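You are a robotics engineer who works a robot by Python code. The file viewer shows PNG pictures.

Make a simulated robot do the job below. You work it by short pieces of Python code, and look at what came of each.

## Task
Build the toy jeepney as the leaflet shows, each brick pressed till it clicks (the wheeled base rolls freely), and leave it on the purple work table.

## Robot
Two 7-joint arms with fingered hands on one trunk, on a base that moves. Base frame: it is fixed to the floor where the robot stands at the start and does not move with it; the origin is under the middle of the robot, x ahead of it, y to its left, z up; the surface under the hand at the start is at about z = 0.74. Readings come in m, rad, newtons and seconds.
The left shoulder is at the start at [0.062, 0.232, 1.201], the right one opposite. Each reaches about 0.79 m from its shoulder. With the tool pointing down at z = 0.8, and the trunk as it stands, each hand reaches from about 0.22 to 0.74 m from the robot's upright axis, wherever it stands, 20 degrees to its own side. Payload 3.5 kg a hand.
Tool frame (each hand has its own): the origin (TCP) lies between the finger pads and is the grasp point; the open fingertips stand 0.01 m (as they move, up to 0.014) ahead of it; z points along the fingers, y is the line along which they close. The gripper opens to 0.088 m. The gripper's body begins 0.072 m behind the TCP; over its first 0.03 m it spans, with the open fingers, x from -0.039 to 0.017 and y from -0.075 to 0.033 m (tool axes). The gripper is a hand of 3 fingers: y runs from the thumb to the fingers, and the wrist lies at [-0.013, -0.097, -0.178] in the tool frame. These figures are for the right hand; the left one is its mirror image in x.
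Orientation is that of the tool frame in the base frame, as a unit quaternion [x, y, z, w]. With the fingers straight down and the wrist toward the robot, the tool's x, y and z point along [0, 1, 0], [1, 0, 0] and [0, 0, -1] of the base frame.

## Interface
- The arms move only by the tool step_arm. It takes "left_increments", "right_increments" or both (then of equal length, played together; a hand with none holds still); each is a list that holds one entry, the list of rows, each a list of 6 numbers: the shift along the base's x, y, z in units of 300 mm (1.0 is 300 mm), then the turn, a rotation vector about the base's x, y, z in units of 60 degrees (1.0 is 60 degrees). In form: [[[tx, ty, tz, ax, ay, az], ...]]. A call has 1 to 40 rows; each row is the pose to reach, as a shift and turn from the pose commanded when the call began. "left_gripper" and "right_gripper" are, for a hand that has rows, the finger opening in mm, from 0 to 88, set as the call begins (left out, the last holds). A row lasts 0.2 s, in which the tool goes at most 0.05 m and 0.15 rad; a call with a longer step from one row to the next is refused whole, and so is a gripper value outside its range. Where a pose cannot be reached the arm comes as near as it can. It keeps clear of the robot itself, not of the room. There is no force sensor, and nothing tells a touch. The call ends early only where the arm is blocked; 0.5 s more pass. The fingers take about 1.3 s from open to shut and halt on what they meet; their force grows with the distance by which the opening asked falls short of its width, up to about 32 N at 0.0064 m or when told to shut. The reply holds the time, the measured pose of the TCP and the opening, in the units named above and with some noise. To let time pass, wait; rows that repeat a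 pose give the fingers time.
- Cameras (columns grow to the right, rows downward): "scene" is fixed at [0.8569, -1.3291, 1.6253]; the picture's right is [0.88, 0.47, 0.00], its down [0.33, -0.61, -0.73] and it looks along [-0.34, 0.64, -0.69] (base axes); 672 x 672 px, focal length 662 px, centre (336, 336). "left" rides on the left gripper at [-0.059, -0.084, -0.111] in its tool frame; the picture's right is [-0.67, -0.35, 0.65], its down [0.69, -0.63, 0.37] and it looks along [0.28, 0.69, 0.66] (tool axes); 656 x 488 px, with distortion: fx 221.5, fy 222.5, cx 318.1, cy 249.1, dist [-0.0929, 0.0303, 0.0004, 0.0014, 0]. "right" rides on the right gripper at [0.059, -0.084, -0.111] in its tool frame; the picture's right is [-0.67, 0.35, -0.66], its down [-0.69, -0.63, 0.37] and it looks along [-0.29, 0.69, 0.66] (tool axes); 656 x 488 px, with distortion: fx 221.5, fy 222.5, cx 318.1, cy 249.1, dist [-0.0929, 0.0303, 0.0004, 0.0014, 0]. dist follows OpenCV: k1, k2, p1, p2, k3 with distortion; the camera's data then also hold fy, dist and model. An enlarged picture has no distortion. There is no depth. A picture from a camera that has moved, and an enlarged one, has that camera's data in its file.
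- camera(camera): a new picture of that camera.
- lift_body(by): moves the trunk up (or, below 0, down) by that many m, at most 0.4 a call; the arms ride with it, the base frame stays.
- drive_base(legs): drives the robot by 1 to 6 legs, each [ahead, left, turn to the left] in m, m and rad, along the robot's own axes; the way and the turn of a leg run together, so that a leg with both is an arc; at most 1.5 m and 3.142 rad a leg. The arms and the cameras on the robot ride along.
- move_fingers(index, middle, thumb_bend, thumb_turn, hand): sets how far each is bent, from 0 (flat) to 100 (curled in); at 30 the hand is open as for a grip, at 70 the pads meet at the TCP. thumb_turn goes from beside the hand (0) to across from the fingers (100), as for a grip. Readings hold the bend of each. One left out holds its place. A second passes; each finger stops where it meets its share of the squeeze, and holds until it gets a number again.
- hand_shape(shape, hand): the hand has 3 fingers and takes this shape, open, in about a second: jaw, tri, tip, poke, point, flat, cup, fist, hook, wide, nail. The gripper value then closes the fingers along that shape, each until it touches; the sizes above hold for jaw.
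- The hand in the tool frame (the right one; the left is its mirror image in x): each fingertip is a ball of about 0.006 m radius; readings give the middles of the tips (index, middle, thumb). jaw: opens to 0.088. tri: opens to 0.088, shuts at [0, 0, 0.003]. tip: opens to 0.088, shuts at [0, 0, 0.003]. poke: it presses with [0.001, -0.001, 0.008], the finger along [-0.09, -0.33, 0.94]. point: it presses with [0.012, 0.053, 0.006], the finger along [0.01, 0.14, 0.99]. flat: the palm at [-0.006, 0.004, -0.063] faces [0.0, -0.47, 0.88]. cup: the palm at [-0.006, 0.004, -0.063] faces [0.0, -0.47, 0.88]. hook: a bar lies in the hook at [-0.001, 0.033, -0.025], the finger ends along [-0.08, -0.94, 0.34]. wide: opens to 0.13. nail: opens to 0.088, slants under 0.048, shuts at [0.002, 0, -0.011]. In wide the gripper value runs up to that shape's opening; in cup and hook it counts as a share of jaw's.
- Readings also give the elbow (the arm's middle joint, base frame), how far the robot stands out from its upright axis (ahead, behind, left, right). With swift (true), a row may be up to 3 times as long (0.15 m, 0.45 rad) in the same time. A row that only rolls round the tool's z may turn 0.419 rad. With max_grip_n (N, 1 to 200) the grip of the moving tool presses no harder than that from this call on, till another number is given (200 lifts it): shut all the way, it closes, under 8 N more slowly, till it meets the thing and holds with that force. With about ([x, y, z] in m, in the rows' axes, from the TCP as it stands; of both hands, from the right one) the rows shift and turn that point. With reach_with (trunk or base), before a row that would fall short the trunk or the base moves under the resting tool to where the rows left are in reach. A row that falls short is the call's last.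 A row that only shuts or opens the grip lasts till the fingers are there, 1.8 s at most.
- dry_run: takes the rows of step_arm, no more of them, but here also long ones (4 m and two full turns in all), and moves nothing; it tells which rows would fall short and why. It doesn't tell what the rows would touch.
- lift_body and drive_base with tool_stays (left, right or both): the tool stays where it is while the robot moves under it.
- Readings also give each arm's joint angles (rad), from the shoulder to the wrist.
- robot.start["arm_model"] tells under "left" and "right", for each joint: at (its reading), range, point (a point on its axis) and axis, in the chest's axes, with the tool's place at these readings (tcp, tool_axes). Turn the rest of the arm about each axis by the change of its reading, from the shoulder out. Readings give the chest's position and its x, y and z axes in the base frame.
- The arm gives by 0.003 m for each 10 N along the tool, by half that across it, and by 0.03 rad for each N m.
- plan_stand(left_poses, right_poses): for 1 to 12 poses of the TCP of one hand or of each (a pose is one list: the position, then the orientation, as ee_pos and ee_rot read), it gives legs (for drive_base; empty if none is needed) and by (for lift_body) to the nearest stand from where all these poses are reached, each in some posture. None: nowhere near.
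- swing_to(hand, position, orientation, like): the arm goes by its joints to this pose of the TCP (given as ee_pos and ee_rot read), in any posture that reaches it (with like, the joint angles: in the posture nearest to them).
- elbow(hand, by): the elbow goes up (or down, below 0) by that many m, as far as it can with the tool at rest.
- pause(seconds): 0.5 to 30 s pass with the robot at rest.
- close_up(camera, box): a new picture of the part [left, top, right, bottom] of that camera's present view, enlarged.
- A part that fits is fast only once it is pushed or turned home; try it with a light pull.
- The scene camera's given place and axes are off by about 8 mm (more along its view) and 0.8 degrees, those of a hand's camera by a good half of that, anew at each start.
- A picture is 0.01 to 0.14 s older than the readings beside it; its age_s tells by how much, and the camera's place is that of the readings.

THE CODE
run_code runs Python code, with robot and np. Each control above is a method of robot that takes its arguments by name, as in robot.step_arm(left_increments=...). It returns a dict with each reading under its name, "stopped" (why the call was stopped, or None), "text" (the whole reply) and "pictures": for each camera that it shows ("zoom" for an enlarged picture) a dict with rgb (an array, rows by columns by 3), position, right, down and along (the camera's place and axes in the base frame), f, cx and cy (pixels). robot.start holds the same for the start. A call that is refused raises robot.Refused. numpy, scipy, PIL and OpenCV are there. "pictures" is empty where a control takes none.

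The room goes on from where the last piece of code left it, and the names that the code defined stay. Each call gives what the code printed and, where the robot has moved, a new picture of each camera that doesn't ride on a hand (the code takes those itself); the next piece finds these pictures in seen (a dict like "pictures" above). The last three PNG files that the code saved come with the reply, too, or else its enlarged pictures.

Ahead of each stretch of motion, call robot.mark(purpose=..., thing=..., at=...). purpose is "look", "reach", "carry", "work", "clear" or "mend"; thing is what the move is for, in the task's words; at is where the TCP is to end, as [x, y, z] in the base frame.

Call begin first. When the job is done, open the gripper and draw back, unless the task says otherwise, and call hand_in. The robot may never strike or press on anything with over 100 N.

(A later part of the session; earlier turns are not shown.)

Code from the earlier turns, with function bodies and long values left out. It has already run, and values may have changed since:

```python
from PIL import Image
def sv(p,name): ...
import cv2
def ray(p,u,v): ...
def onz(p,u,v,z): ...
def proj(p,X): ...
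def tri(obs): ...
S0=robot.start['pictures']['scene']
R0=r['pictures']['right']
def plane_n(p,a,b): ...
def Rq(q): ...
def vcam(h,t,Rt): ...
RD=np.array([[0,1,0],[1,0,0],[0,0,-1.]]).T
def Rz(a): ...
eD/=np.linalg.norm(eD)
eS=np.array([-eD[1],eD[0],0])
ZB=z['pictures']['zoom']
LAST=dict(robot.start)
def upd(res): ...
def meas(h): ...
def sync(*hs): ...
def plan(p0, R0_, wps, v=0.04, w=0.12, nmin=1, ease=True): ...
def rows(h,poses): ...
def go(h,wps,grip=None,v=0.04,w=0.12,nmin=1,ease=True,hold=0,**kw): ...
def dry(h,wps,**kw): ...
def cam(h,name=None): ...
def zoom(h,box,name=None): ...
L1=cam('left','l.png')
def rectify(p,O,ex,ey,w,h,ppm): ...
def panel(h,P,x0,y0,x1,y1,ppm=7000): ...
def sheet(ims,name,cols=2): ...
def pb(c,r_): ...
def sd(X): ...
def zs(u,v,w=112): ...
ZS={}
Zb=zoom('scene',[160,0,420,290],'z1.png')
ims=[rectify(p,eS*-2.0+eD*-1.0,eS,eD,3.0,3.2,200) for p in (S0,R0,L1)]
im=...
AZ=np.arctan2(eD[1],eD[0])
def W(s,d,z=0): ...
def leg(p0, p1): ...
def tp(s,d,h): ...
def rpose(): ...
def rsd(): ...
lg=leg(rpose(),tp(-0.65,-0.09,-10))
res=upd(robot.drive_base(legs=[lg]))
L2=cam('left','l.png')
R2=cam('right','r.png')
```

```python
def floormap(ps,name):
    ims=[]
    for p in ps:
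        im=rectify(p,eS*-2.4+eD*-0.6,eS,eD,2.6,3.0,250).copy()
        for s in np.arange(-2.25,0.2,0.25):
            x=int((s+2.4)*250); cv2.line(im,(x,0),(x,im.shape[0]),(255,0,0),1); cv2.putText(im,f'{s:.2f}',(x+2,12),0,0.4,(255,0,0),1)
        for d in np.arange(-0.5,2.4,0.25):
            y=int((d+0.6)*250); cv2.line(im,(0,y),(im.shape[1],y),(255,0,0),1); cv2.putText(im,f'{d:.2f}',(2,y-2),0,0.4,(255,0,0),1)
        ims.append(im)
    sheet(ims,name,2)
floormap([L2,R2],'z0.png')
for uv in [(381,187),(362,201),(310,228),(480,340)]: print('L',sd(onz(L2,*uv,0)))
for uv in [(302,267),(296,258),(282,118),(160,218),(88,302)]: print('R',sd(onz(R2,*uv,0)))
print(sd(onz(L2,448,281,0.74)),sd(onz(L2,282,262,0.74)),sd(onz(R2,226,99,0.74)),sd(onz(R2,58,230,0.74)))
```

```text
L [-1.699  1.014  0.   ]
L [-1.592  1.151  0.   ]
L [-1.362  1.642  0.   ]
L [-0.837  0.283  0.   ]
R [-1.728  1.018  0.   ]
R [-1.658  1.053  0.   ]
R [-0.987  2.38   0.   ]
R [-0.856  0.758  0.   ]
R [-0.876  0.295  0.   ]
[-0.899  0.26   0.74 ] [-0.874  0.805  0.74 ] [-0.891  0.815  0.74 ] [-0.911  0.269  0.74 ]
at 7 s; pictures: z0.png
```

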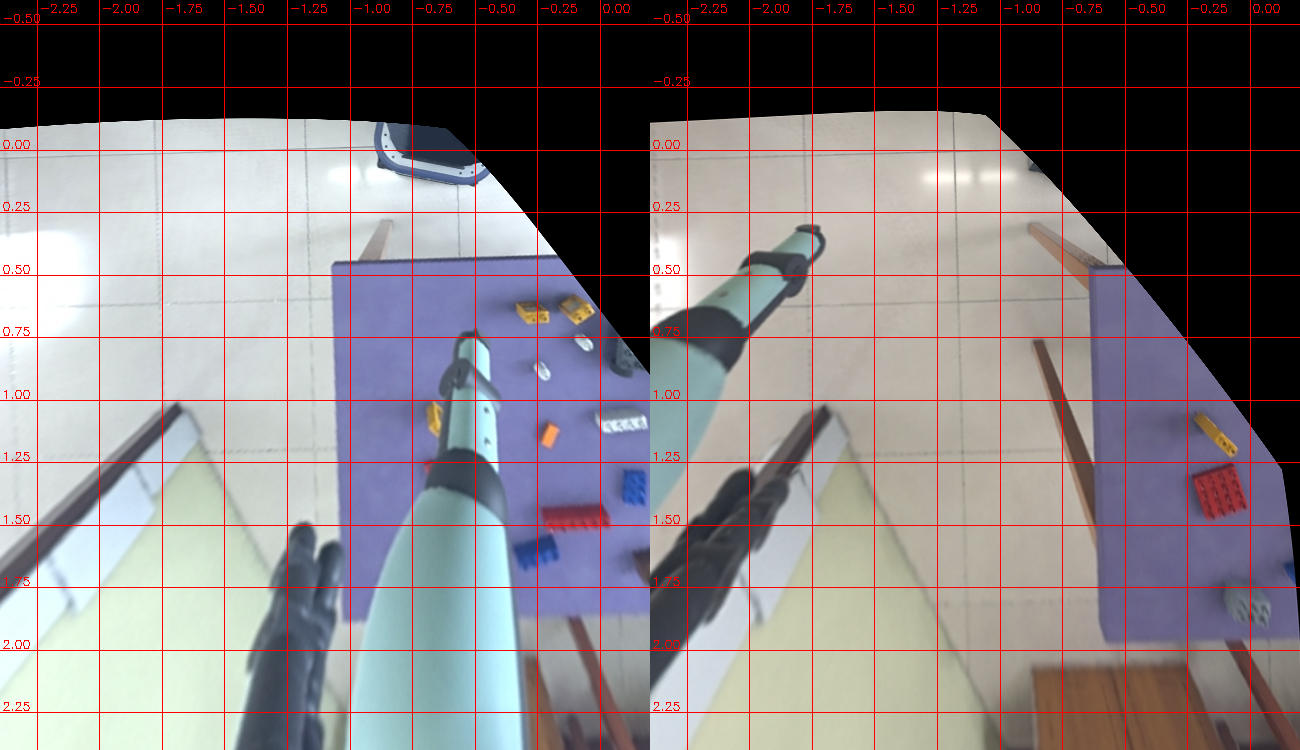

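```python
for h,p in (('right',R2),('left',L2)):
    t,Rt=meas(h); M=np.array([p['right'],p['down'],p['along']]).T
    print(h,(Rt.T@(p['position']-t)).round(4),(Rt.T@M).T.round(4).tolist())
lib=r'''
import numpy as np, cv2
from scipy.spatial.transform import Rotation as R
from scipy.ndimage import map_coordinates
from scipy.optimize import least_squares
DIM=dict(P=0.016,gap=0.0002,H=0.0192,PL=0.0064,rs=0.0048,ri=0.003,hs=0.0036,deck=0.0064,lip=0.0034,fr=0.005,rr=0.0079)
KIND=dict(base=(10,4,'deck'),win=(2,1,'win'),rnd=(1,1,'rnd'),white=(4,1,'b'),blue=(4,1,'b'),tile=(2,1,'tile'),bplate=(3,2,'p'),red=(6,1,'b'),gray=(3,2,'b'),rpl=(4,4,'p'),brown=(2,2,'b'),slope=(2,1,'slope'),shield=(4,1,'win'),green=(4,2,'b'))
def kind(n): return KIND[n.rstrip('1234')]
def height(n,D=None):
    D=D or DIM; k=kind(n)[2]
    return dict(deck=0.0,win=2*D['H'],rnd=D['H'],b=D['H'],tile=D['PL'],p=D['PL'],slope=D['H'])[k]
def model(n,D=None,step=0.0015):
    """points, tangents, two face normals, tag; origin bottom centre (base: deck top centre)"""
    D=D or DIM; nx,ny,k=kind(n); P=D['P']; a=nx*P/2-D['gap']/2; b=ny*P/2-D['gap']/2; h=height(n,D); z0=-D['deck'] if k=='deck' else 0
    a0=nx*0.008;b0=ny*0.008
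    pts=[];tan=[];n1=[];n2=[];tag=[]
    def seg(p,q,na,nb,t,L):
        p=np.array(p,float);q=np.array(q,float); m=max(2,int(L/step))
        for u in (np.arange(m)+.5)/m*0.88+0.06:
            pts.append(p+(q-p)*u);tan.append((q-p)/np.linalg.norm(q-p));n1.append(na);n2.append(nb);tag.append(t)
    def circ(c,r,t,m,mode):
        for an in (np.arange(m)+.5)/m*2*np.pi:
            e=np.array([np.cos(an),np.sin(an),0]); pts.append(np.array(c)+r*e);tan.append([-e[1],e[0],0]);tag.append(t)
            n1.append([0,0,1] if mode!='bot' else e); n2.append([0,0,1] if mode=='in' else e)
    Zu=[0,0,1]
    if k=='rnd':
        circ([0,0,h],D['rr'],0,36,'top'); circ([0,0,0],D['rr'],1,36,'bot')
    elif k=='slope':
        l=D['lip']; ns=np.array([h-l,0,a]); ns=ns/np.linalg.norm(ns)
        for s in (-1,1):
            N=[0,s,0]
            seg([-a,s*b,h],[0,s*b,h],Zu,N,0,.016); seg([0,s*b,h],[a,s*b,l],ns,N,0,.022); seg([-a,s*b,0],[a,s*b,0],N,N,1,.032)
            seg([-a,s*b,0],[-a,s*b,h],N,[-1,0,0],2,.019); seg([a,s*b,0],[a,s*b,l],N,[1,0,0],2,.003)
        seg([-a,-b,h],[-a,b,h],Zu,[-1,0,0],0,.016); seg([0,-b,h],[0,b,h],Zu,ns,0,.016); seg([a,-b,l],[a,b,l],ns,[1,0,0],0,.016)
        seg([-a,-b,0],[-a,b,0],[-1,0,0],[-1,0,0],1,.016); seg([a,-b,0],[a,b,0],[1,0,0],[1,0,0],1,.016)
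    else:
        hh=dict(deck=.0064,win=.038,b=.019,tile=.0064,p=.0064)[k]
        for s in (-1,1):
            seg([-a,s*b,h],[a,s*b,h],Zu,[0,s,0],0,2*a0); seg([s*a,-b,h],[s*a,b,h],Zu,[s,0,0],0,2*b0)
            if k!='deck':
                seg([-a,s*b,z0],[a,s*b,z0],[0,s,0],[0,s,0],1,2*a0); seg([s*a,-b,z0],[s*a,b,z0],[s,0,0],[s,0,0],1,2*b0)
                for t in (-1,1): seg([s*a,t*b,z0],[s*a,t*b,h],[s,0,0],[0,t,0],2,hh)
    if k!='tile':
        for i in range(1 if k=='slope' else nx):
            for j in range(ny):
                c=[(i-(nx-1)/2)*P,(j-(ny-1)/2)*P,h+D['hs']]
                m=10 if nx*ny>8 else 16
                circ(c,D['rs'],3,m,'top'); circ(c,D['ri'],4,m,'in')
    return [np.array(x,float) for x in (pts,tan,n1,n2)]+[np.array(tag)]
def solids(n):
    nx,ny,k=kind(n); D=DIM; a=nx*.008-.0005;b=ny*.008-.0005;h=height(n)
    if k=='rnd': bx=[([-.0056,-.0056,0],[.0056,.0056,h-.0003])]
    elif k=='slope': bx=[([-a,-b,0],[0,b,h-.0003]),([0,-b,0],[a/2,b,h/2])]
    elif k=='deck': bx=[([-a,-b,-.012],[a,b,-.0003])]
    else: bx=[([-a,-b,0.0003],[a,b,h-.0003])]
    if k!='tile':
        for i in range(1 if k=='slope' else nx):
            for j in range(ny):
                c=np.array([(i-(nx-1)/2)*.016,(j-(ny-1)/2)*.016,h]); bx.append((c+[-.0042,-.0042,0],c+[.0042,.0042,D['hs']-.0003]))
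    return np.array(bx,float)
def hits(o,X,bx):
    d=X-o; d=np.where(abs(d)<1e-9,1e-9,d)
    t0=(bx[None,:,0]-o)/d[:,None]; t1=(bx[None,:,1]-o)/d[:,None]
    lo=np.minimum(t0,t1).max(2); hi=np.maximum(t0,t1).min(2)
    return ((lo<hi)&(lo<0.9985)&(hi>0)).any(1)
def T4(p,Rm):
    T=np.eye(4);T[:3,:3]=Rm;T[:3,3]=p;return T
def Tv(v): return T4(v[:3],R.from_rotvec(v[3:6]).as_matrix())
def Tp(x,y,z,yaw): return Tv(np.array([x,y,z,0,0,yaw]))
def ap(T,X): return X@T[:3,:3].T+T[:3,3]
def Tcam(p):
    M=np.array([p['right'],p['down'],p['along']],float).T; U,_,Vt=np.linalg.svd(M); return T4(p['position'],U@Vt)
def pin(p,Xc): return np.stack([p['f']*Xc[:,0]/Xc[:,2]+p['cx']+PO,p['f']*Xc[:,1]/Xc[:,2]+p['cy']+PO],1)
PO=-0.5
_mc={}
def vis(n,p,Tco,occ=(),caps=()):
    """visible samples of part n; Tco part->camera; occ [(name,Tco)]; caps [(a,b,r)] in camera frame"""
    key=(n.rstrip('1234'),tuple(DIM.values()))
    if key not in _mc: _mc[key]=model(n)
    X,Tn,n1,n2,tag=_mc[key]; idx=np.arange(len(X))
    o=np.linalg.inv(Tco)[:3,3]; v=o-X; v/=np.linalg.norm(v,axis=1)[:,None]
    c1=(v*n1).sum(1);c2=(v*n2).sum(1)
    ok=(np.maximum(c1,c2)>0.12)&~hits(o,X,solids(n))
    X,Tn,tag,idx=X[ok],Tn[ok],tag[ok],idx[ok]
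    if kind(n)[2]=='rnd':
        r=DIM['rr']; an=np.arctan2(o[1],o[0]); da=np.arccos(min(1,r/np.hypot(o[0],o[1])))
        E=np.array([[r*np.cos(an+s*da),r*np.sin(an+s*da),z] for s in (-1,1) for z in np.linspace(.0015,.0177,12)])
        X=np.r_[X,E];Tn=np.r_[Tn,np.tile([0,0,1.],(len(E),1))];tag=np.r_[tag,[2]*len(E)];idx=np.r_[idx,[-1]*len(E)]
    Xc=ap(Tco,X); uv=pin(p,Xc); Hh,Ww=p['rgb'].shape[:2]
    ok=(Xc[:,2]>0.02)&(uv[:,0]>6)&(uv[:,0]<Ww-7)&(uv[:,1]>6)&(uv[:,1]<Hh-7)
    for m,T in occ:
        Ti=np.linalg.inv(T); ok&=~hits(Ti[:3,3],ap(Ti,Xc),solids(m))
    for a,b,r in caps:
        for c in np.linspace(a,b,8):
            t=np.clip((Xc@c)/(Xc*Xc).sum(1),0,1); ok&=np.linalg.norm(Xc*t[:,None]-c,axis=1)>r
    X,Tn,tag,uv,idx=X[ok],Tn[ok],tag[ok],uv[ok],idx[ok]
    t2=pin(p,ap(Tco,X+Tn*1e-4))-uv; t2/=np.linalg.norm(t2,axis=1)[:,None]+1e-12
    return dict(X=X,uv=uv,N=np.stack([-t2[:,1],t2[:,0]],1),tag=tag,idx=idx)
def grad(p,s=1.0):
    k='g%.1f'%s
    if k not in p:
        im=cv2.GaussianBlur(p['rgb'].astype(np.float32),(0,0),s)
        p[k]=(cv2.Sobel(im,cv2.CV_32F,1,0,ksize=3)/8,cv2.Sobel(im,cv2.CV_32F,0,1,ksize=3)/8)
    return p[k]
def gdir(p,uv,N,s=1.0):
    gx,gy=grad(p,s); u=uv[...,0].astype(np.float32);v=uv[...,1].astype(np.float32)
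    a=cv2.remap(gx,u,v,cv2.INTER_LINEAR);b=cv2.remap(gy,u,v,cv2.INTER_LINEAR)
    n=np.linalg.norm(a*N[...,0:1]+b*N[...,1:2],axis=-1); t=np.linalg.norm(-a*N[...,1:2]+b*N[...,0:1],axis=-1)
    return np.maximum(n-0.7*t,0)
def match(p,V,rng):
    if len(V['X'])==0: return None
    o=np.arange(-rng,rng+.01,0.25); g=gdir(p,V['uv'][:,None]+o[None,:,None]*V['N'][:,None],V['N'][:,None],1.0)
    pk=(g[:,1:-1]>=g[:,:-2])&(g[:,1:-1]>g[:,2:]); sc=np.where(pk,np.sqrt(g[:,1:-1])*np.exp(-0.5*(o[1:-1]/(0.7*rng))**2),0)
    k=sc.argmax(1)+1; i=np.arange(len(k)); gm=g[i,k]; ok=(sc.max(1)>0)&(gm>2.0)
    w=np.where(abs(o[None]-o[k][:,None])<=1.0,np.maximum(g-0.7*gm[:,None],0),0); off=(w*o).sum(1)/(w.sum(1)+1e-9)
    return dict(X=V['X'][ok],q=(V['uv']+off[:,None]*V['N'])[ok],N=V['N'][ok],w=np.minimum(gm[ok]/8,1)**.5,tag=V['tag'][ok],idx=V['idx'][ok],n=len(k))
def resid(p,M,Tco,X=None): return ((pin(p,ap(Tco,M['X'] if X is None else X))-M['q'])*M['N']).sum(1)
def shift2d(p,V,rng,s=1.5):
    st=max(1.,rng/30); o=np.arange(-rng,rng+.01,st); du,dv=np.meshgrid(o,o); d=np.stack([du.ravel(),dv.ravel()],1)
    k=max(1,len(V['uv'])//250)
    g=np.sqrt(np.minimum(gdir(p,V['uv'][None,::k]+d[:,None],V['N'][None,::k],s),15)).mean(1)
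    return d[g.argmax()],g.max()
def draw(p,Vs,box=None,sc=2):
    im=cv2.resize(p['rgb'],None,fx=sc,fy=sc,interpolation=cv2.INTER_CUBIC)
    for V in Vs:
        for u in V['uv']: cv2.circle(im,(int(((u[0]+.5)*sc-.5)*16),int(((u[1]+.5)*sc-.5)*16)),16,(0,255,0),-1,cv2.LINE_AA,4)
    if box is None and Vs and sum(len(V['uv']) for V in Vs):
        U=np.concatenate([V['uv'] for V in Vs]); box=np.r_[U.min(0)-25,U.max(0)+25]
    if box is not None:
        b=np.maximum((np.array(box)*sc).astype(int),0); im=im[b[1]:b[3],b[0]:b[2]]
    return im
'''
open('lib.py','w').write(lib); exec(lib)
ZT=0.735
# first guesses of yaw from the scene picture
def yawpx(p,a,b,z): v=onz(p,*b,z)-onz(p,*a,z); return np.arctan2(v[1],v[0])
def guess(n,p,a,b,zt=None,off=0):
    z=(ZT+height(n)+(DIM['hs'] if n!='tile' else 0)) if zt is None else zt
    A=onz(p,*a,z);B=onz(p,*b,z); y=yawpx(p,a,b,z); c=(A+B)/2
    return c,y
G={}
def g2(n,p,a,b,dyaw=0):
    c,y=guess(n,p,a,b); G[n]=Tp(c[0],c[1],ZT,y+dyaw)
g2('win1',ZS['a'],(138,296),(184,274)); g2('win2',ZS['a'],(326,216),(351,187)); g2('rnd1',ZS['a'],(474,311),(474.1,311)); g2('rnd2',ZS['a'],(351,464),(351.1,464))
g2('win3',ZS['b'],(174,150),(228,155)); g2('rpl1',ZS['b'],(301,434),(553,401),-np.pi/4)
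g2('tile',ZS['c'],(157,69),(163,144)); g2('red1',ZS['c'],(337,331),(572,192)); g2('blue',ZS['c'],(306,537),(428,421))
g2('bplate',ZS['d'],(171,286),(269,330),-np.arctan(.5)*-1); g2('brown',ZS['d'],(441,488),(520,483),np.pi/4)
g2('win4',ZS['e'],(102,200),(107,233)); g2('shield',ZS['e'],(388,168),(399,269))
g2('rpl2',ZS['f'],(73,324),(262,298),np.pi/4); g2('red2',ZS['f'],(264,517),(451,428)); g2('green',ZS['f'],(551,198),(671,161),np.arctan(1/3))
g2('gray',ZS['g'],(172,444),(312,448),np.arctan(.5))
for n,p,a,b in (('slope1',ZS['d'],(470,114),(470,90)),('slope2',ZS['e'],(514,410),(519,440))):
    z=ZT+0.0228; y=yawpx(p,a,b,z); c=onz(p,*a,z)+0.008*np.array([np.cos(y),np.sin(y),0]); G[n]=Tp(c[0],c[1],ZT,y)
g2('white',ZB,(262,608),(379,541))
c,y=guess('base',ZB,(108,326),(527,264),ZT+0.034); G['base']=Tp(c[0],c[1],ZT+0.030,y+np.arctan(1/3))
def zoom_on(h,P,X,pad=1.25,minw=109.4):
    uv=proj(P,X); c=(uv.min(0)+uv.max(0))/2; Hh,Ww=P['rgb'].shape[:2]; ext=(uv.max(0)-uv.min(0))*pad
    w=max(minw if h!='scene' else 112,ext[0],ext[1]*Ww/Hh); hh=w*Hh/Ww
    w=min(w,Ww);hh=min(hh,Hh)
    x0=np.clip(c[0]-w/2,0,Ww-w); y0=np.clip(c[1]-hh/2,0,Hh-hh)
    z=zoom(h,[x0,y0,min(Ww,x0+w),min(Hh,y0+hh)]); z['cam']=h; return z
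def corners(n,T):
    nx,ny,_=kind(n); return ap(T,np.array([[x*nx*.008,y*ny*.008,z] for x in(-1,1) for y in (-1,1) for z in (0,height(n)+.004)]))
S1=cam('scene')
SZ={n:zoom_on('scene',S1,corners(n,G[n])) for n in G}
ims=[draw(SZ[n],[vis(n,SZ[n],np.linalg.inv(Tcam(SZ[n]))@G[n])],sc=1) for n in G]
sheet([cv2.resize(i,None,fx=260/max(i.shape),fy=260/max(i.shape)) for i in ims],'z0.png',6)
```

```text
right [ 0.0585 -0.0831 -0.1098] [[-0.6699, 0.3482, -0.6557], [-0.6858, -0.6287, 0.3667], [-0.2846, 0.6952, 0.66]]
left [-0.0587 -0.0863 -0.1128] [[-0.6692, -0.3487, 0.6561], [0.6854, -0.6305, 0.3641], [0.2868, 0.6935, 0.661]]
at 7 s; pictures: z0.png
```

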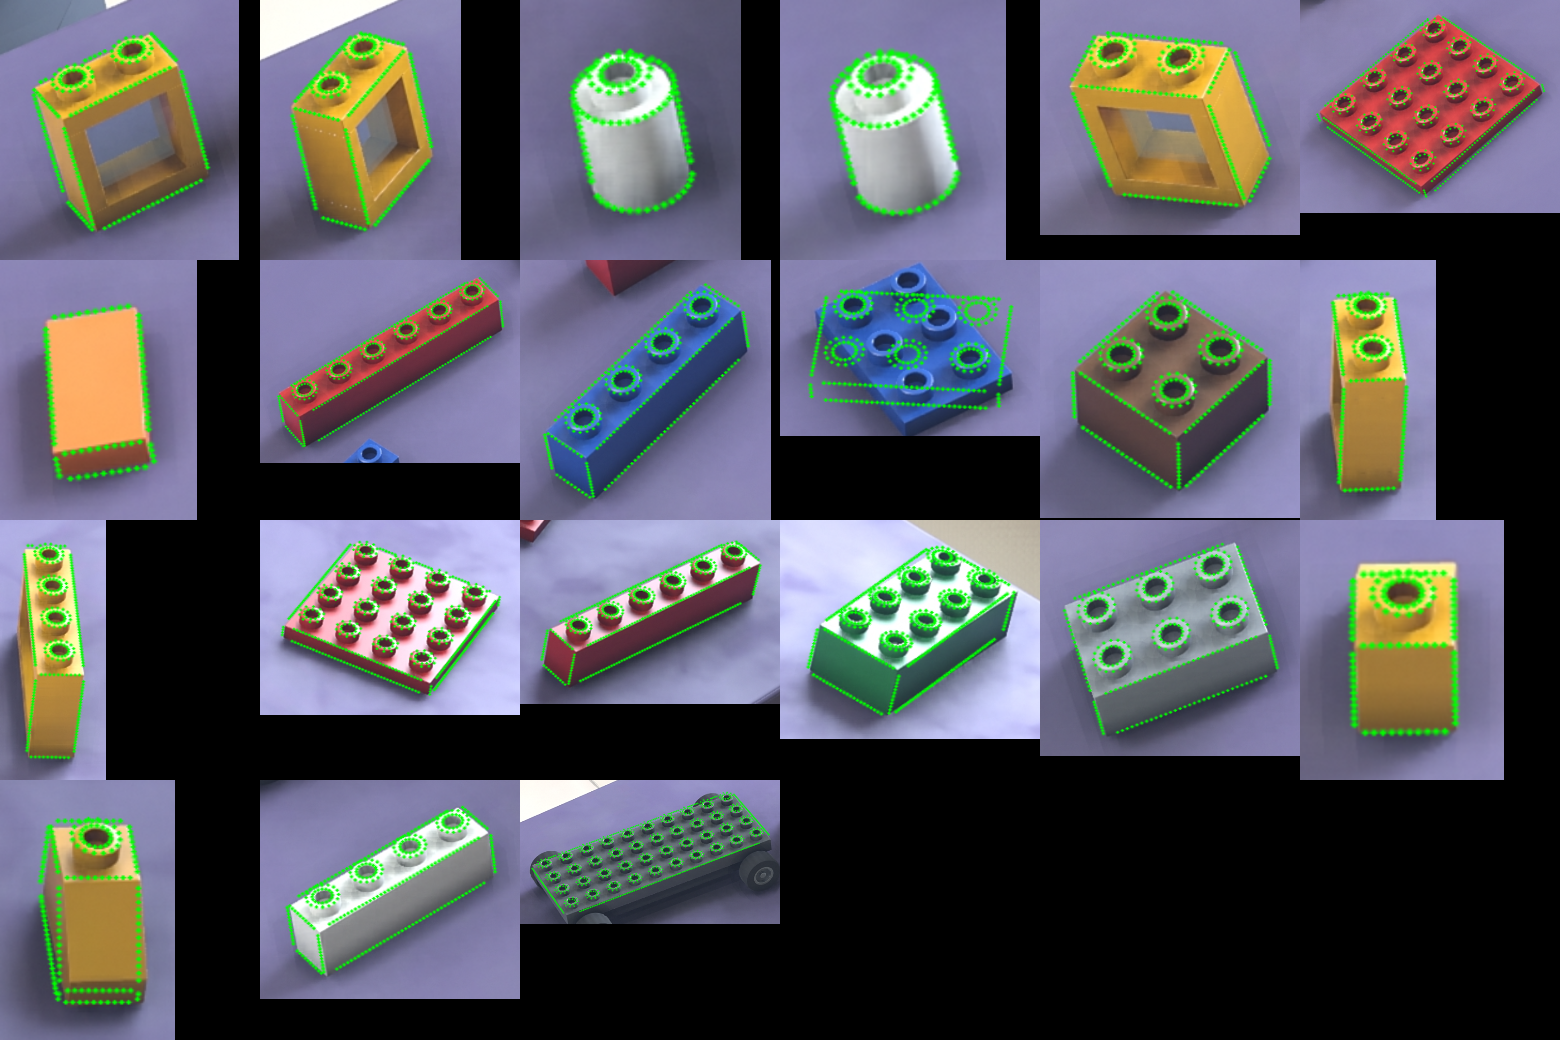

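```python
g2('bplate',ZS['d'],(171,286),(269,330),-np.arctan(.5))
def yaw_of(T): return np.arctan2(T[1,0],T[0,0])
def fit3(n,obs,T,rngs=(6,3,2),free=(0,1,5),prior=None,verbose=False):
    # obs: list of (picture, Tcam, occ(world), caps(world)); free: dofs of a world-axis shift/turn about the part origin
    T=T.copy(); T0=T.copy()
    def mk(x,T):
        v=np.zeros(6); v[list(free)]=x; return T4(T[:3,3]+v[:3]*1e-3,R.from_rotvec(np.radians(v[3:])).as_matrix()@T[:3,:3])
    for rg in rngs:
        Ms=[]
        for o in obs:
            p,Tc=o[:2]; Ti=np.linalg.inv(Tc)
            V=vis(n,p,Ti@T,[(m,Ti@Tm) for m,Tm in (o[2] if len(o)>2 else [])],[(ap(Ti,a),ap(Ti,b),r_) for a,b,r_ in (o[3] if len(o)>3 else [])])
            M=match(p,V,rg)
            if M is not None and len(M['X'])>5: Ms.append((p,Ti,M))
        def f(x):
            Tn=mk(x,T); r_=[resid(p,M,Ti@Tn)*M['w'] for p,Ti,M in Ms]
            return np.concatenate(r_)
        s=least_squares(f,np.zeros(len(free)),loss='cauchy',f_scale=max(0.5,rg/4)); T=mk(s.x,T)
    r_=f(s.x) if False else s.fun
    return T,(len(r_),float(np.median(abs(r_))),float((abs(r_)<1).mean()))
for n in G:
    G[n],q=fit3(n,[(SZ[n],Tcam(SZ[n]))],G[n],rngs=(8,5,3,2)); print(n,sd(G[n][:3,3]),round(np.degrees(yaw_of(G[n])-AZ),1),np.round(q,2))
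def grab(h,P,names,stop,off=np.zeros(3),pad=1.6):
    out=[]
    for n in names:
        z=zoom_on(h,P,corners(n,G[n])+off,pad); z['stop']=stop; z['ee']=T4(*meas(h)); out.append((n,z))
    return out
off=W(-0.003,-0.025)
RAW=grab('left',L2,['win1','win2','rnd1','rnd2','tile','white','bplate','red1'],'L2',off)+grab('right',R2,['win3','rpl1','gray'],'R2',off)
sheet([cv2.resize(z['rgb'],None,fx=.5,fy=.5) for n,z in RAW],'z0.png',4)
p0=rpose(); lg=leg(p0,tp(-1.27,0.35,88)); print(lg)
robot.mark(purpose='reach',thing='wheeled base (way round the table)',at=[float(v) for v in W(-0.87,-0.06,1.065)])
res=upd(robot.drive_base(legs=[lg])); sync(); print(rsd(),LAST['stands out'])
L3=cam('left','l.png'); R3=cam('right','r.png')
```

```text
win1 [-0.592  0.362  0.735] 93.0 [176.     0.35   0.84]
win2 [-0.53   0.358  0.735] 123.9 [206.     0.6    0.67]
rnd1 [-0.511  0.411  0.735] 27.5 [100.     0.34   0.87]
rnd2 [-0.574  0.453  0.735] 77.9 [99.    0.3   0.81]
win3 [-0.73   0.518  0.735] 47.4 [188.     0.61   0.78]
rpl1 [-0.711  0.614  0.735] 17.3 [425.     0.6    0.74]
tile [-0.56   0.552  0.735] -24.8 [70.    0.2   0.99]
red1 [-0.525  0.67   0.735] 92.9 [381.     0.39   0.71]
blue [-0.583  0.721  0.735] 107.3 [262.     0.4    0.77]
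bplate [-0.43   0.633  0.735] -3.0 [319.     0.55   0.76]
brown [-0.414  0.745  0.735] 103.1 [236.     0.33   0.86]
win4 [-0.222  0.647  0.735] -33.3 [175.     0.43   0.83]
shield [-0.149  0.701  0.735] -37.7 [269.     0.57   0.72]
rpl2 [-0.012  0.667  0.735] 109.8 [477.     0.54   0.77]
red2 [-0.03   0.771  0.735] 85.9 [414.     0.43   0.71]
green [0.152 0.717 0.735] 93.9 [4.05e+02 4.00e-01 8.50e-01]
gray [-0.679  0.766  0.735] 78.6 [312.     0.45   0.83]
slope1 [-0.324  0.614  0.735] 144.2 [95.    0.32  0.86]
slope2 [-0.166  0.781  0.735] -33.8 [144.     0.51   0.72]
white [-0.456  0.526  0.735] 96.4 [279.     0.36   0.76]
base [-0.389  0.412  0.765] 84.7 [7.79e+02 7.30e-01 6.30e-01]
[-0.024255955867211902, -0.8505274947311764, 1.7381774291263743]
[-1.263  0.34  86.787] [0.464, 0.264, 0.325, 0.531]
at 12 s; pictures: scene, z0.png, l.png, r.png
```

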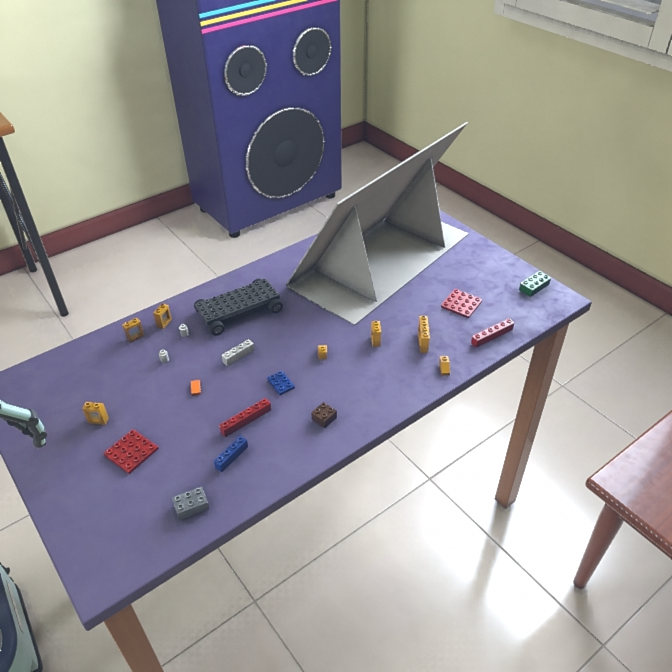

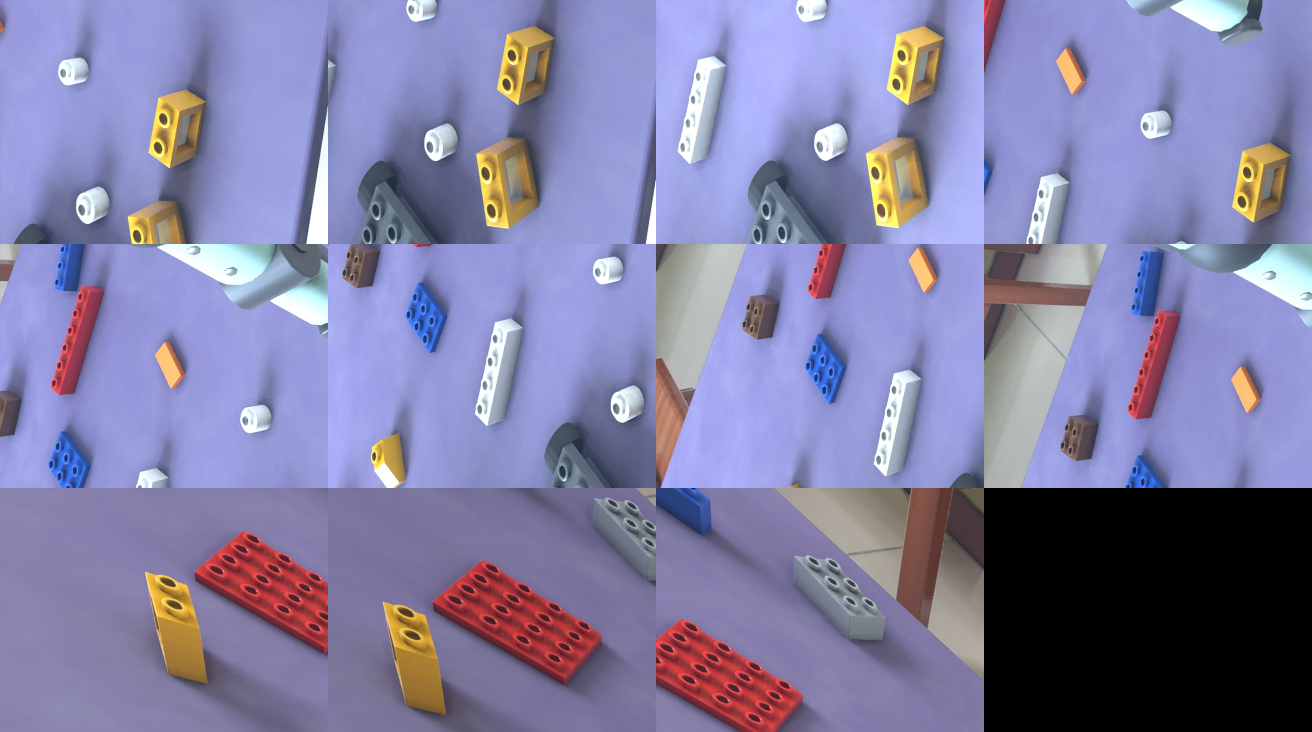

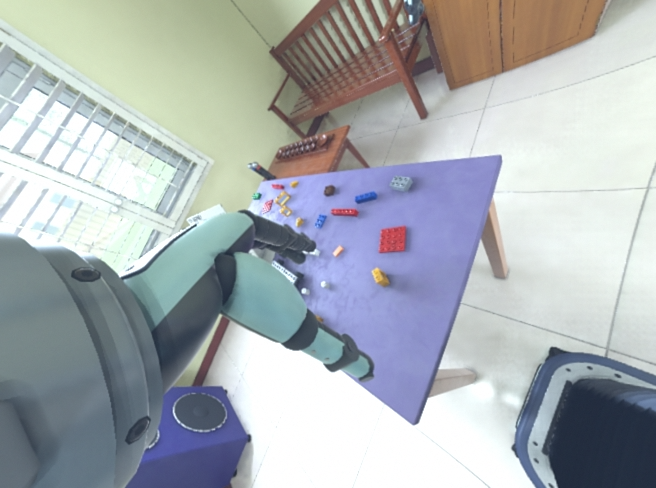

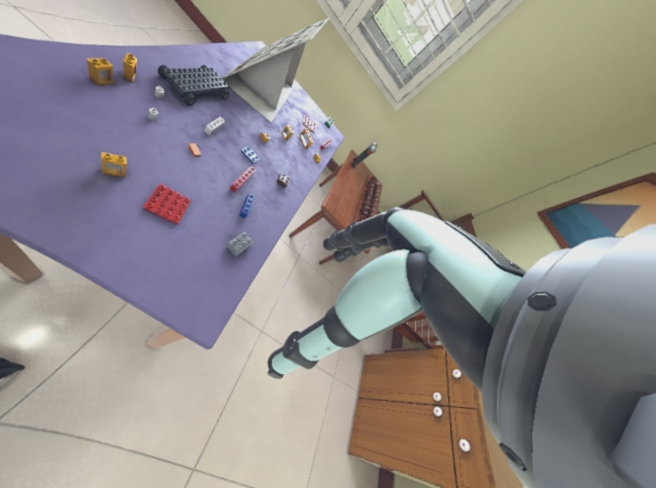

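```python
RAW+=grab('left',L3,['win3','rpl1','gray','red1'],'L3',off)+grab('right',R3,['win1','win3','rpl1','gray','base','red1','blue','white'],'R3',off)
p0=rpose(); lg=leg(p0,tp(-0.85,1.22,175)); print(lg)
robot.mark(purpose='reach',thing='wheeled base (way round the table)',at=[float(v) for v in W(-0.40,0.86,1.065)])
res=upd(robot.drive_base(legs=[lg])); sync(); print(rsd(),LAST['stands out'])
L4=cam('left','l.png'); R4=cam('right','r.png')
```

```text
[-0.29169981982605564, -1.034632929530654, 1.539613878361441]
[ -0.849   1.213 175.423] [0.464, 0.265, 0.328, 0.528]
at 18 s; pictures: scene, l.png, r.png
```

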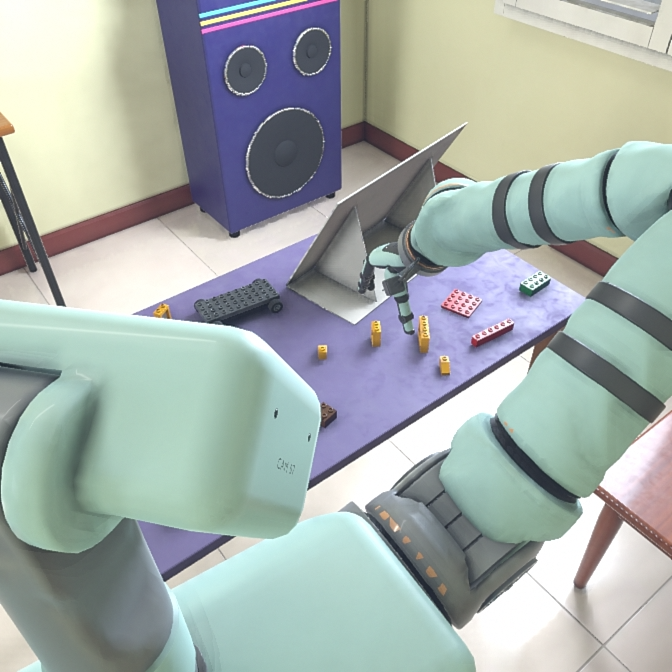

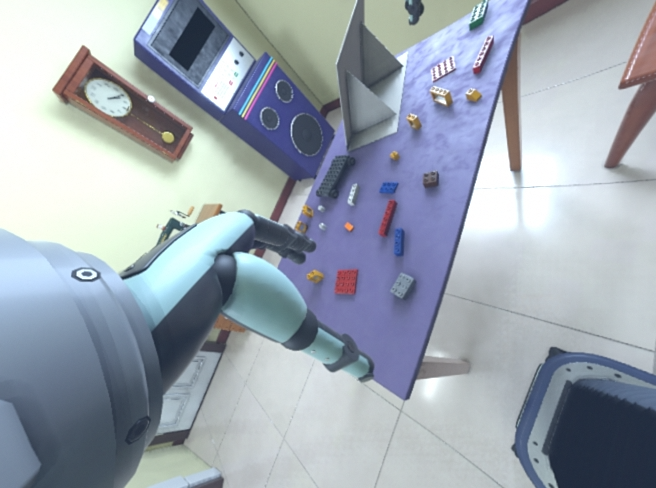

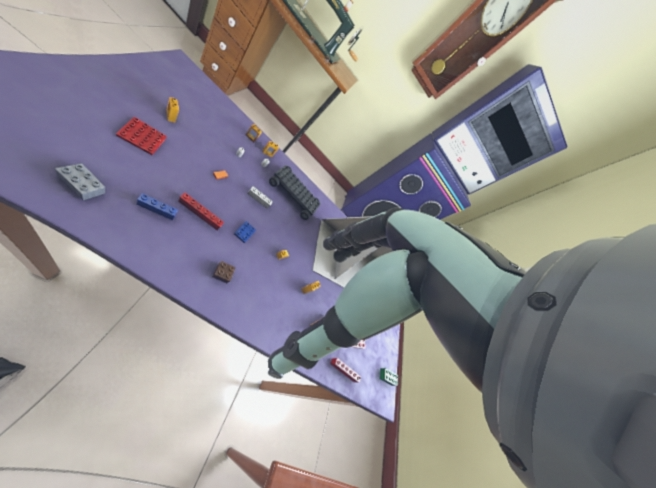

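```python
RAW+=grab('left',L4,['win3','rpl1','gray','red1','blue','brown','base','shield','slope2','red2','rpl2','white'],'L4',off)+grab('right',R4,['win3','rpl1','gray','base','red1','blue','white','brown','bplate','slope1','win4'],'R4',off)
OBS=[]
for n in G:
    z=SZ[n]; z['stop']='S'; OBS.append((n,z))
ims=[];PT=[]
for n,z in RAW:
    T=G[n].copy(); T[:3,3]+=off
    Tco=np.linalg.inv(Tcam(z))@T; V=vis(n,z,Tco)
    d,sc=shift2d(z,V,70,2.0); V['uv']=V['uv']+d
    d2,sc=shift2d(z,V,5,1.5); V['uv']+=d2; d=d+d2
    c=pin(z,ap(Tco,np.array([[0,0,height(n)]])))[0]+d; PT.append((n,z,c,sc))
    im=draw(z,[V],sc=1); ims.append(cv2.resize(im,None,fx=190/max(im.shape),fy=190/max(im.shape)))
sheet(ims,'z0.png',8)
```

```text
at 18 s; pictures: z0.png
```

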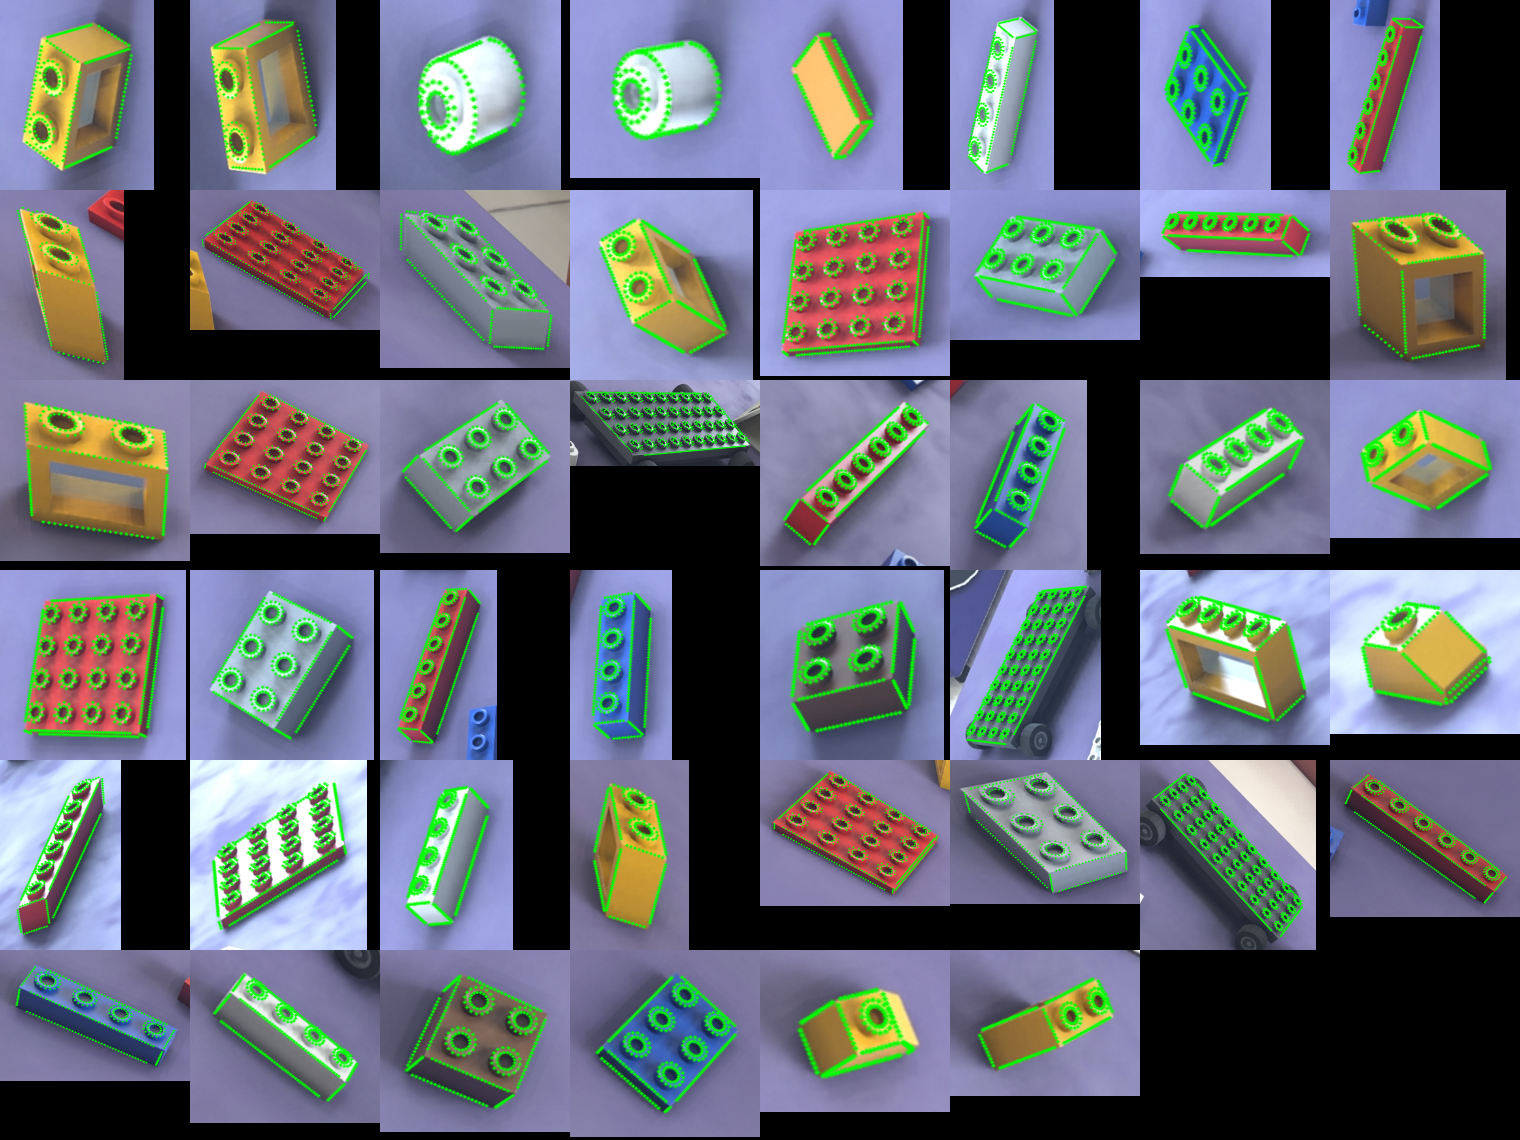

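```python
lib2=r'''
SC=np.array([1e-3]*3+[np.pi/180]*3)
def D6(v): return Tv(np.asarray(v)*SC)
def solve(blocks,PAR,PRI,free,iters=5,c=1.0):
    """blocks: list of (keys, fn(PAR)->weighted residuals, robust)"""
    ix={};n=0
    for k in free: ix[k]=slice(n,n+len(PAR[k])); n+=len(PAR[k])
    for it in range(iters):
        Hs=np.zeros((n,n)); g=np.zeros(n)
        for keys,fn,rob in blocks:
            r0=fn(PAR); ks=[k for k in keys if k in ix]
            if not ks or not len(r0): continue
            J=[];cols=[]
            for k in ks:
                for i in range(len(PAR[k])):
                    o=PAR[k][i]; PAR[k][i]=o+1e-3; J.append((fn(PAR)-r0)/1e-3); PAR[k][i]=o; cols.append(ix[k].start+i)
            J=np.array(J).T; w=(1/(1+(r0/c)**2) if rob else np.ones(len(r0)))
            if rob: w=w*min(1,60/len(r0))
            Hs[np.ix_(cols,cols)]+=J.T@(J*w[:,None]); g[cols]+=J.T@(w*r0)
        for k in free:
            m,s=PRI.get(k,(PAR[k].copy(),1e3)); s=np.ones(len(PAR[k]))*s; i=np.arange(ix[k].start,ix[k].stop)
            Hs[i,i]+=1/s**2; g[i]+=(PAR[k]-m)/s**2
        dx=-np.linalg.solve(Hs,g)
        for k in free: PAR[k]=PAR[k]+dx[ix[k]]
        if abs(dx).max()<2e-3: break
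    C=np.linalg.inv(Hs); return {k:np.sqrt(np.diag(C)[ix[k]]) for k in free}
'''
open('lib2.py','w').write(lib2); exec(lib2)
DIM['lip']=0.005
PAR={'c_'+h:np.zeros(6) for h in ('scene','left','right')}
PRI={'c_scene':(np.zeros(6),np.array([10,10,15,1,1,1])),'c_left':(np.zeros(6),np.array([5,5,5,.6,.6,.6])),'c_right':(np.zeros(6),np.array([5,5,5,.6,.6,.6]))}
PAR['zt']=np.array([735.]); PAR['zb']=np.array([30.])
for n in G: PAR['p_'+n]=np.array([G[n][0,3]*1e3,G[n][1,3]*1e3,np.degrees(yaw_of(G[n]))])
for n,z in RAW:
    PAR['n_'+z['stop']]=np.zeros(6); PRI['n_'+z['stop']]=(np.zeros(6),np.array([1,1,1,.15,.15,.15]))
def Tc(z,P=None):
    P=P or PAR
    if 'Tg' not in z: z['Tg']=Tcam(z)
    T=z['Tg']@D6(P['c_'+z['cam']]); k='n_'+z.get('stop','')
    if k in P:
        v=P[k]*SC; T=T4(T[:3,3]+v[:3],R.from_rotvec(v[3:]).as_matrix()@T[:3,:3])
    return T
def Tpart(n,P=None):
    P=P or PAR; v=P['p_'+n]; return Tp(v[0]/1e3,v[1]/1e3,(P['zt'][0]+(P['zb'][0] if n=='base' else 0))/1e3,np.radians(v[2]))
def keys(n,z): return ['c_'+z['cam'],'n_'+z['stop'],'p_'+n,'zt']+(['zb'] if n=='base' else [])
blocks=[]
top=lambda n:np.array([[0,0,height(n)]])
pts=[(n,z,c) for n,z,c,_ in PT]+[(n,z,pin(z,ap(np.linalg.inv(Tcam(z))@G[n],top(n)))[0]) for n,z in OBS]
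for n,z,c in pts:
    blocks.append((keys(n,z),(lambda P,n=n,z=z,c=c:(pin(z,ap(np.linalg.inv(Tc(z,P))@Tpart(n,P),top(n)))[0]-c)/1.5),False))
sg=solve(blocks,PAR,PRI,list(PAR),10)
print('pt res',np.round([np.linalg.norm(b[1](PAR))*1.5 for b in blocks],1))
for k in PAR:
    if k[0]!='p': print(k,PAR[k].round(2),sg[k].round(2))
```

```text
pt res [0.7 0.1 0.3 0.8 0.7 0.8 0.4 0.1 1.  2.7 1.9 0.3 0.7 0.7 0.2 0.3 0.4 1.1
 0.9 1.  0.7 1.1 1.  1.2 1.  0.7 0.2 0.7 0.5 2.3 0.5 0.3 0.3 0.3 0.3 0.7
 0.5 0.5 1.5 0.1 1.2 0.5 0.3 0.3 0.1 0.7 0.7 0.2 0.6 0.9 1.1 2.1 0.4 0.4
 0.7 0.3 0.2 0.5 0.4 0.3 0.2 0.  1.3 0.1 0.2 0.6 0.9]
c_scene [ 1.13  4.45 -2.9   0.84 -0.93  0.23] [3.97 3.67 4.63 0.13 0.2  0.18]
c_left [ 1.52 -0.59 -1.68  0.49 -0.31  0.05] [2.8  2.17 2.77 0.2  0.17 0.19]
c_right [-1.12 -0.82 -1.22  0.01 -0.09 -0.19] [2.82 2.3  2.75 0.19 0.17 0.19]
zt [737.21] [4.03]
zb [33.91] [0.99]
n_L2 [ 0.33 -0.25 -0.08 -0.07  0.01 -0.04] [0.93 0.93 0.95 0.13 0.12 0.11]
n_R2 [-0.28  0.38 -0.04  0.09  0.01  0.  ] [0.94 0.93 0.95 0.13 0.11 0.11]
n_L3 [ 0.47  0.14  0.11  0.04 -0.08  0.01] [0.9  0.91 0.93 0.12 0.12 0.12]
n_R3 [-0.48 -0.33  0.1  -0.03  0.04  0.05] [0.9  0.89 0.88 0.11 0.12 0.11]
n_L4 [ 0.58 -0.68 -0.01 -0.13 -0.02  0.02] [0.91 0.91 0.91 0.12 0.11 0.11]
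n_R4 [-0.65  0.76 -0.05  0.13  0.04 -0.05] [0.9  0.92 0.88 0.12 0.11 0.1 ]
at 18 s; pictures: none, as the robot has not moved
```

```python
OBS+=RAW
def eblocks(obs,rg,dims=()):
    B=[]
    for n,z in obs:
        Tco=np.linalg.inv(Tc(z))@Tpart(n); V=vis(n,z,Tco); M=match(z,V,rg)
        if M is None or len(M['X'])<8: continue
        dX=[]
        if dims:
            X0=model(n)[0]
            for d_ in dims:
                D=dict(DIM); D[d_]+=1e-3; dd=(model(n,D)[0]-X0)[M['idx']]
                sil=M['idx']<0
                if sil.any():
                    dd[sil]=0
                    if d_=='rr': dd[sil]=M['X'][sil]*[1,1,0]/DIM['rr']*1e-3
                dX.append(dd)
        def fn(P,n=n,z=z,M=M,dX=dX):
            X=M['X']+sum(P['dim'][i]*dX[i] for i in range(len(dX))) if dX else M['X']
            return resid(z,M,np.linalg.inv(Tc(z,P))@Tpart(n,P),X)*M['w']/0.5
        B.append((keys(n,z)+['dim'],fn,True))
    return B
import time; t0=time.time()
dims=('gap','H','PL','rs','ri','hs','lip','rr')
for rg in (4,3,2.5,2,2):
    PAR['dim']=np.zeros(len(dims)); B=eblocks(OBS,rg,dims)
    sg=solve(B,PAR,PRI,list(PAR),3,c=1.5)
    rr=np.concatenate([b[1](PAR) for b in B])*0.5
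    for i,d_ in enumerate(dims): DIM[d_]+=PAR['dim'][i]*1e-3
    print(rg,len(rr),np.median(abs(rr)).round(3),{d_:round(DIM[d_]*1e3,2) for d_ in dims},round(time.time()-t0))
del PAR['dim']
for k in PAR:
    if k[0]!='p': print(k,PAR[k].round(2),sg[k].round(2))
for n in G: print(n,sd(Tpart(n)[:3,3]),round(PAR['p_'+n][2]-np.degrees(AZ),1))
for P_,h,stp,uvs in ((L4,'left','L4',[(406,398),(527,0)]),(R4,'right','R4',[(395,421),(0,196)])):
    q=dict(P_,cam=h,stop=stp); T=Tc(q); q.update(position=T[:3,3],right=T[:3,0],down=T[:3,1],along=T[:3,2])
    print([sd(onz(q,*uv,0.72)) for uv in uvs])
q=dict(S0,cam='scene'); T=Tc(q); q.update(position=T[:3,3],right=T[:3,0],down=T[:3,1],along=T[:3,2]); SC0=q
print([sd(onz(q,*uv,PAR['zt'][0]/1e3)) for uv in [(591,303),(85,622),(0,372),(220,279),(288,287),(355,322),(468,234)]])
print(sd(onz(q,588,482,0.42)),sd(onz(q,580,585,0)))
```

```text
4 23809 0.284 {'gap': np.float64(0.46), 'H': np.float64(18.99), 'PL': np.float64(6.07), 'rs': np.float64(4.65), 'ri': np.float64(2.84), 'hs': np.float64(4.19), 'lip': np.float64(6.65), 'rr': np.float64(7.91)} 7
3 23422 0.248 {'gap': np.float64(0.49), 'H': np.float64(18.97), 'PL': np.float64(6.06), 'rs': np.float64(4.66), 'ri': np.float64(2.84), 'hs': np.float64(4.23), 'lip': np.float64(6.73), 'rr': np.float64(7.95)} 15
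2.5 23250 0.244 {'gap': np.float64(0.5), 'H': np.float64(18.97), 'PL': np.float64(6.06), 'rs': np.float64(4.67), 'ri': np.float64(2.84), 'hs': np.float64(4.24), 'lip': np.float64(6.73), 'rr': np.float64(7.95)} 19
2 23005 0.242 {'gap': np.float64(0.51), 'H': np.float64(18.97), 'PL': np.float64(6.06), 'rs': np.float64(4.67), 'ri': np.float64(2.84), 'hs': np.float64(4.24), 'lip': np.float64(6.73), 'rr': np.float64(7.97)} 22
2 22996 0.241 {'gap': np.float64(0.51), 'H': np.float64(18.97), 'PL': np.float64(6.06), 'rs': np.float64(4.67), 'ri': np.float64(2.84), 'hs': np.float64(4.24), 'lip': np.float64(6.73), 'rr': np.float64(8.02)} 26
c_scene [-0.71  2.32  0.01  0.78 -0.89  0.12] [2.33 2.64 2.59 0.01 0.13 0.12]
c_left [ 0.72 -2.7  -0.12  0.3  -0.28  0.04] [2.32 1.71 2.31 0.14 0.11 0.15]
c_right [-1.88 -1.84 -0.9  -0.01 -0.02 -0.21] [2.46 1.37 2.49 0.14 0.11 0.15]
zt [737.88] [3.41]
zb [31.72] [0.08]
n_L2 [ 1.48 -0.77 -0.41 -0.02  0.05 -0.  ] [0.78 0.77 0.62 0.09 0.09 0.09]
n_R2 [-1.22  1.31  0.7   0.13 -0.04 -0.07] [0.78 0.78 0.68 0.09 0.09 0.09]
n_L3 [ 1.07 -0.91 -0.03  0.15 -0.03 -0.02] [0.76 0.69 0.62 0.09 0.09 0.09]
n_R3 [-0.74  0.14 -0.62 -0.01 -0.04  0.06] [0.75 0.67 0.61 0.09 0.09 0.09]
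n_L4 [ 0.68 -1.54  0.45 -0.04 -0.08  0.02] [0.75 0.78 0.61 0.09 0.09 0.09]
n_R4 [-1.27  1.79 -0.08  0.1  -0.02  0.02] [0.74 0.79 0.61 0.09 0.09 0.09]
win1 [-0.602  0.33   0.738] 93.9
win2 [-0.538  0.325  0.738] 123.0
rnd1 [-0.519  0.38   0.738] 65.6
rnd2 [-0.582  0.423  0.738] 107.7
win3 [-0.74   0.493  0.738] 47.1
rpl1 [-0.721  0.591  0.738] 17.8
tile [-0.568  0.526  0.738] -24.5
red1 [-0.532  0.646  0.738] 93.5
blue [-0.591  0.7    0.738] 107.9
bplate [-0.437  0.608  0.738] -2.7
brown [-0.42   0.722  0.738] 103.5
win4 [-0.227  0.62   0.738] -32.5
shield [-0.153  0.676  0.738] -37.4
rpl2 [-0.016  0.639  0.738] 110.1
red2 [-0.035  0.745  0.738] 86.3
green [0.148 0.689 0.738] 94.3
gray [-0.687  0.746  0.738] 79.0
slope1 [-0.33   0.588  0.738] 144.4
slope2 [-0.172  0.757  0.738] -33.8
white [-0.464  0.498  0.738] 96.9
base [-0.397  0.383  0.77 ] 85.0
[array([-0.887,  0.819,  0.72 ]), array([0.143, 0.786, 0.72 ])]
[array([0.242, 0.782, 0.72 ]), array([-0.722,  0.814,  0.72 ])]
[array([0.203, 0.794, 0.738]), array([-0.885,  0.823,  0.738]), array([-0.846,  0.268,  0.738]), array([-0.377,  0.263,  0.738]), array([-0.273,  0.375,  0.738]), array([-0.225,  0.551,  0.738]), array([0.177, 0.459, 0.738])]
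[0.083 0.979 0.42 ] [0.133 1.041 0.   ]
at 18 s; pictures: none, as the robot has not moved
```

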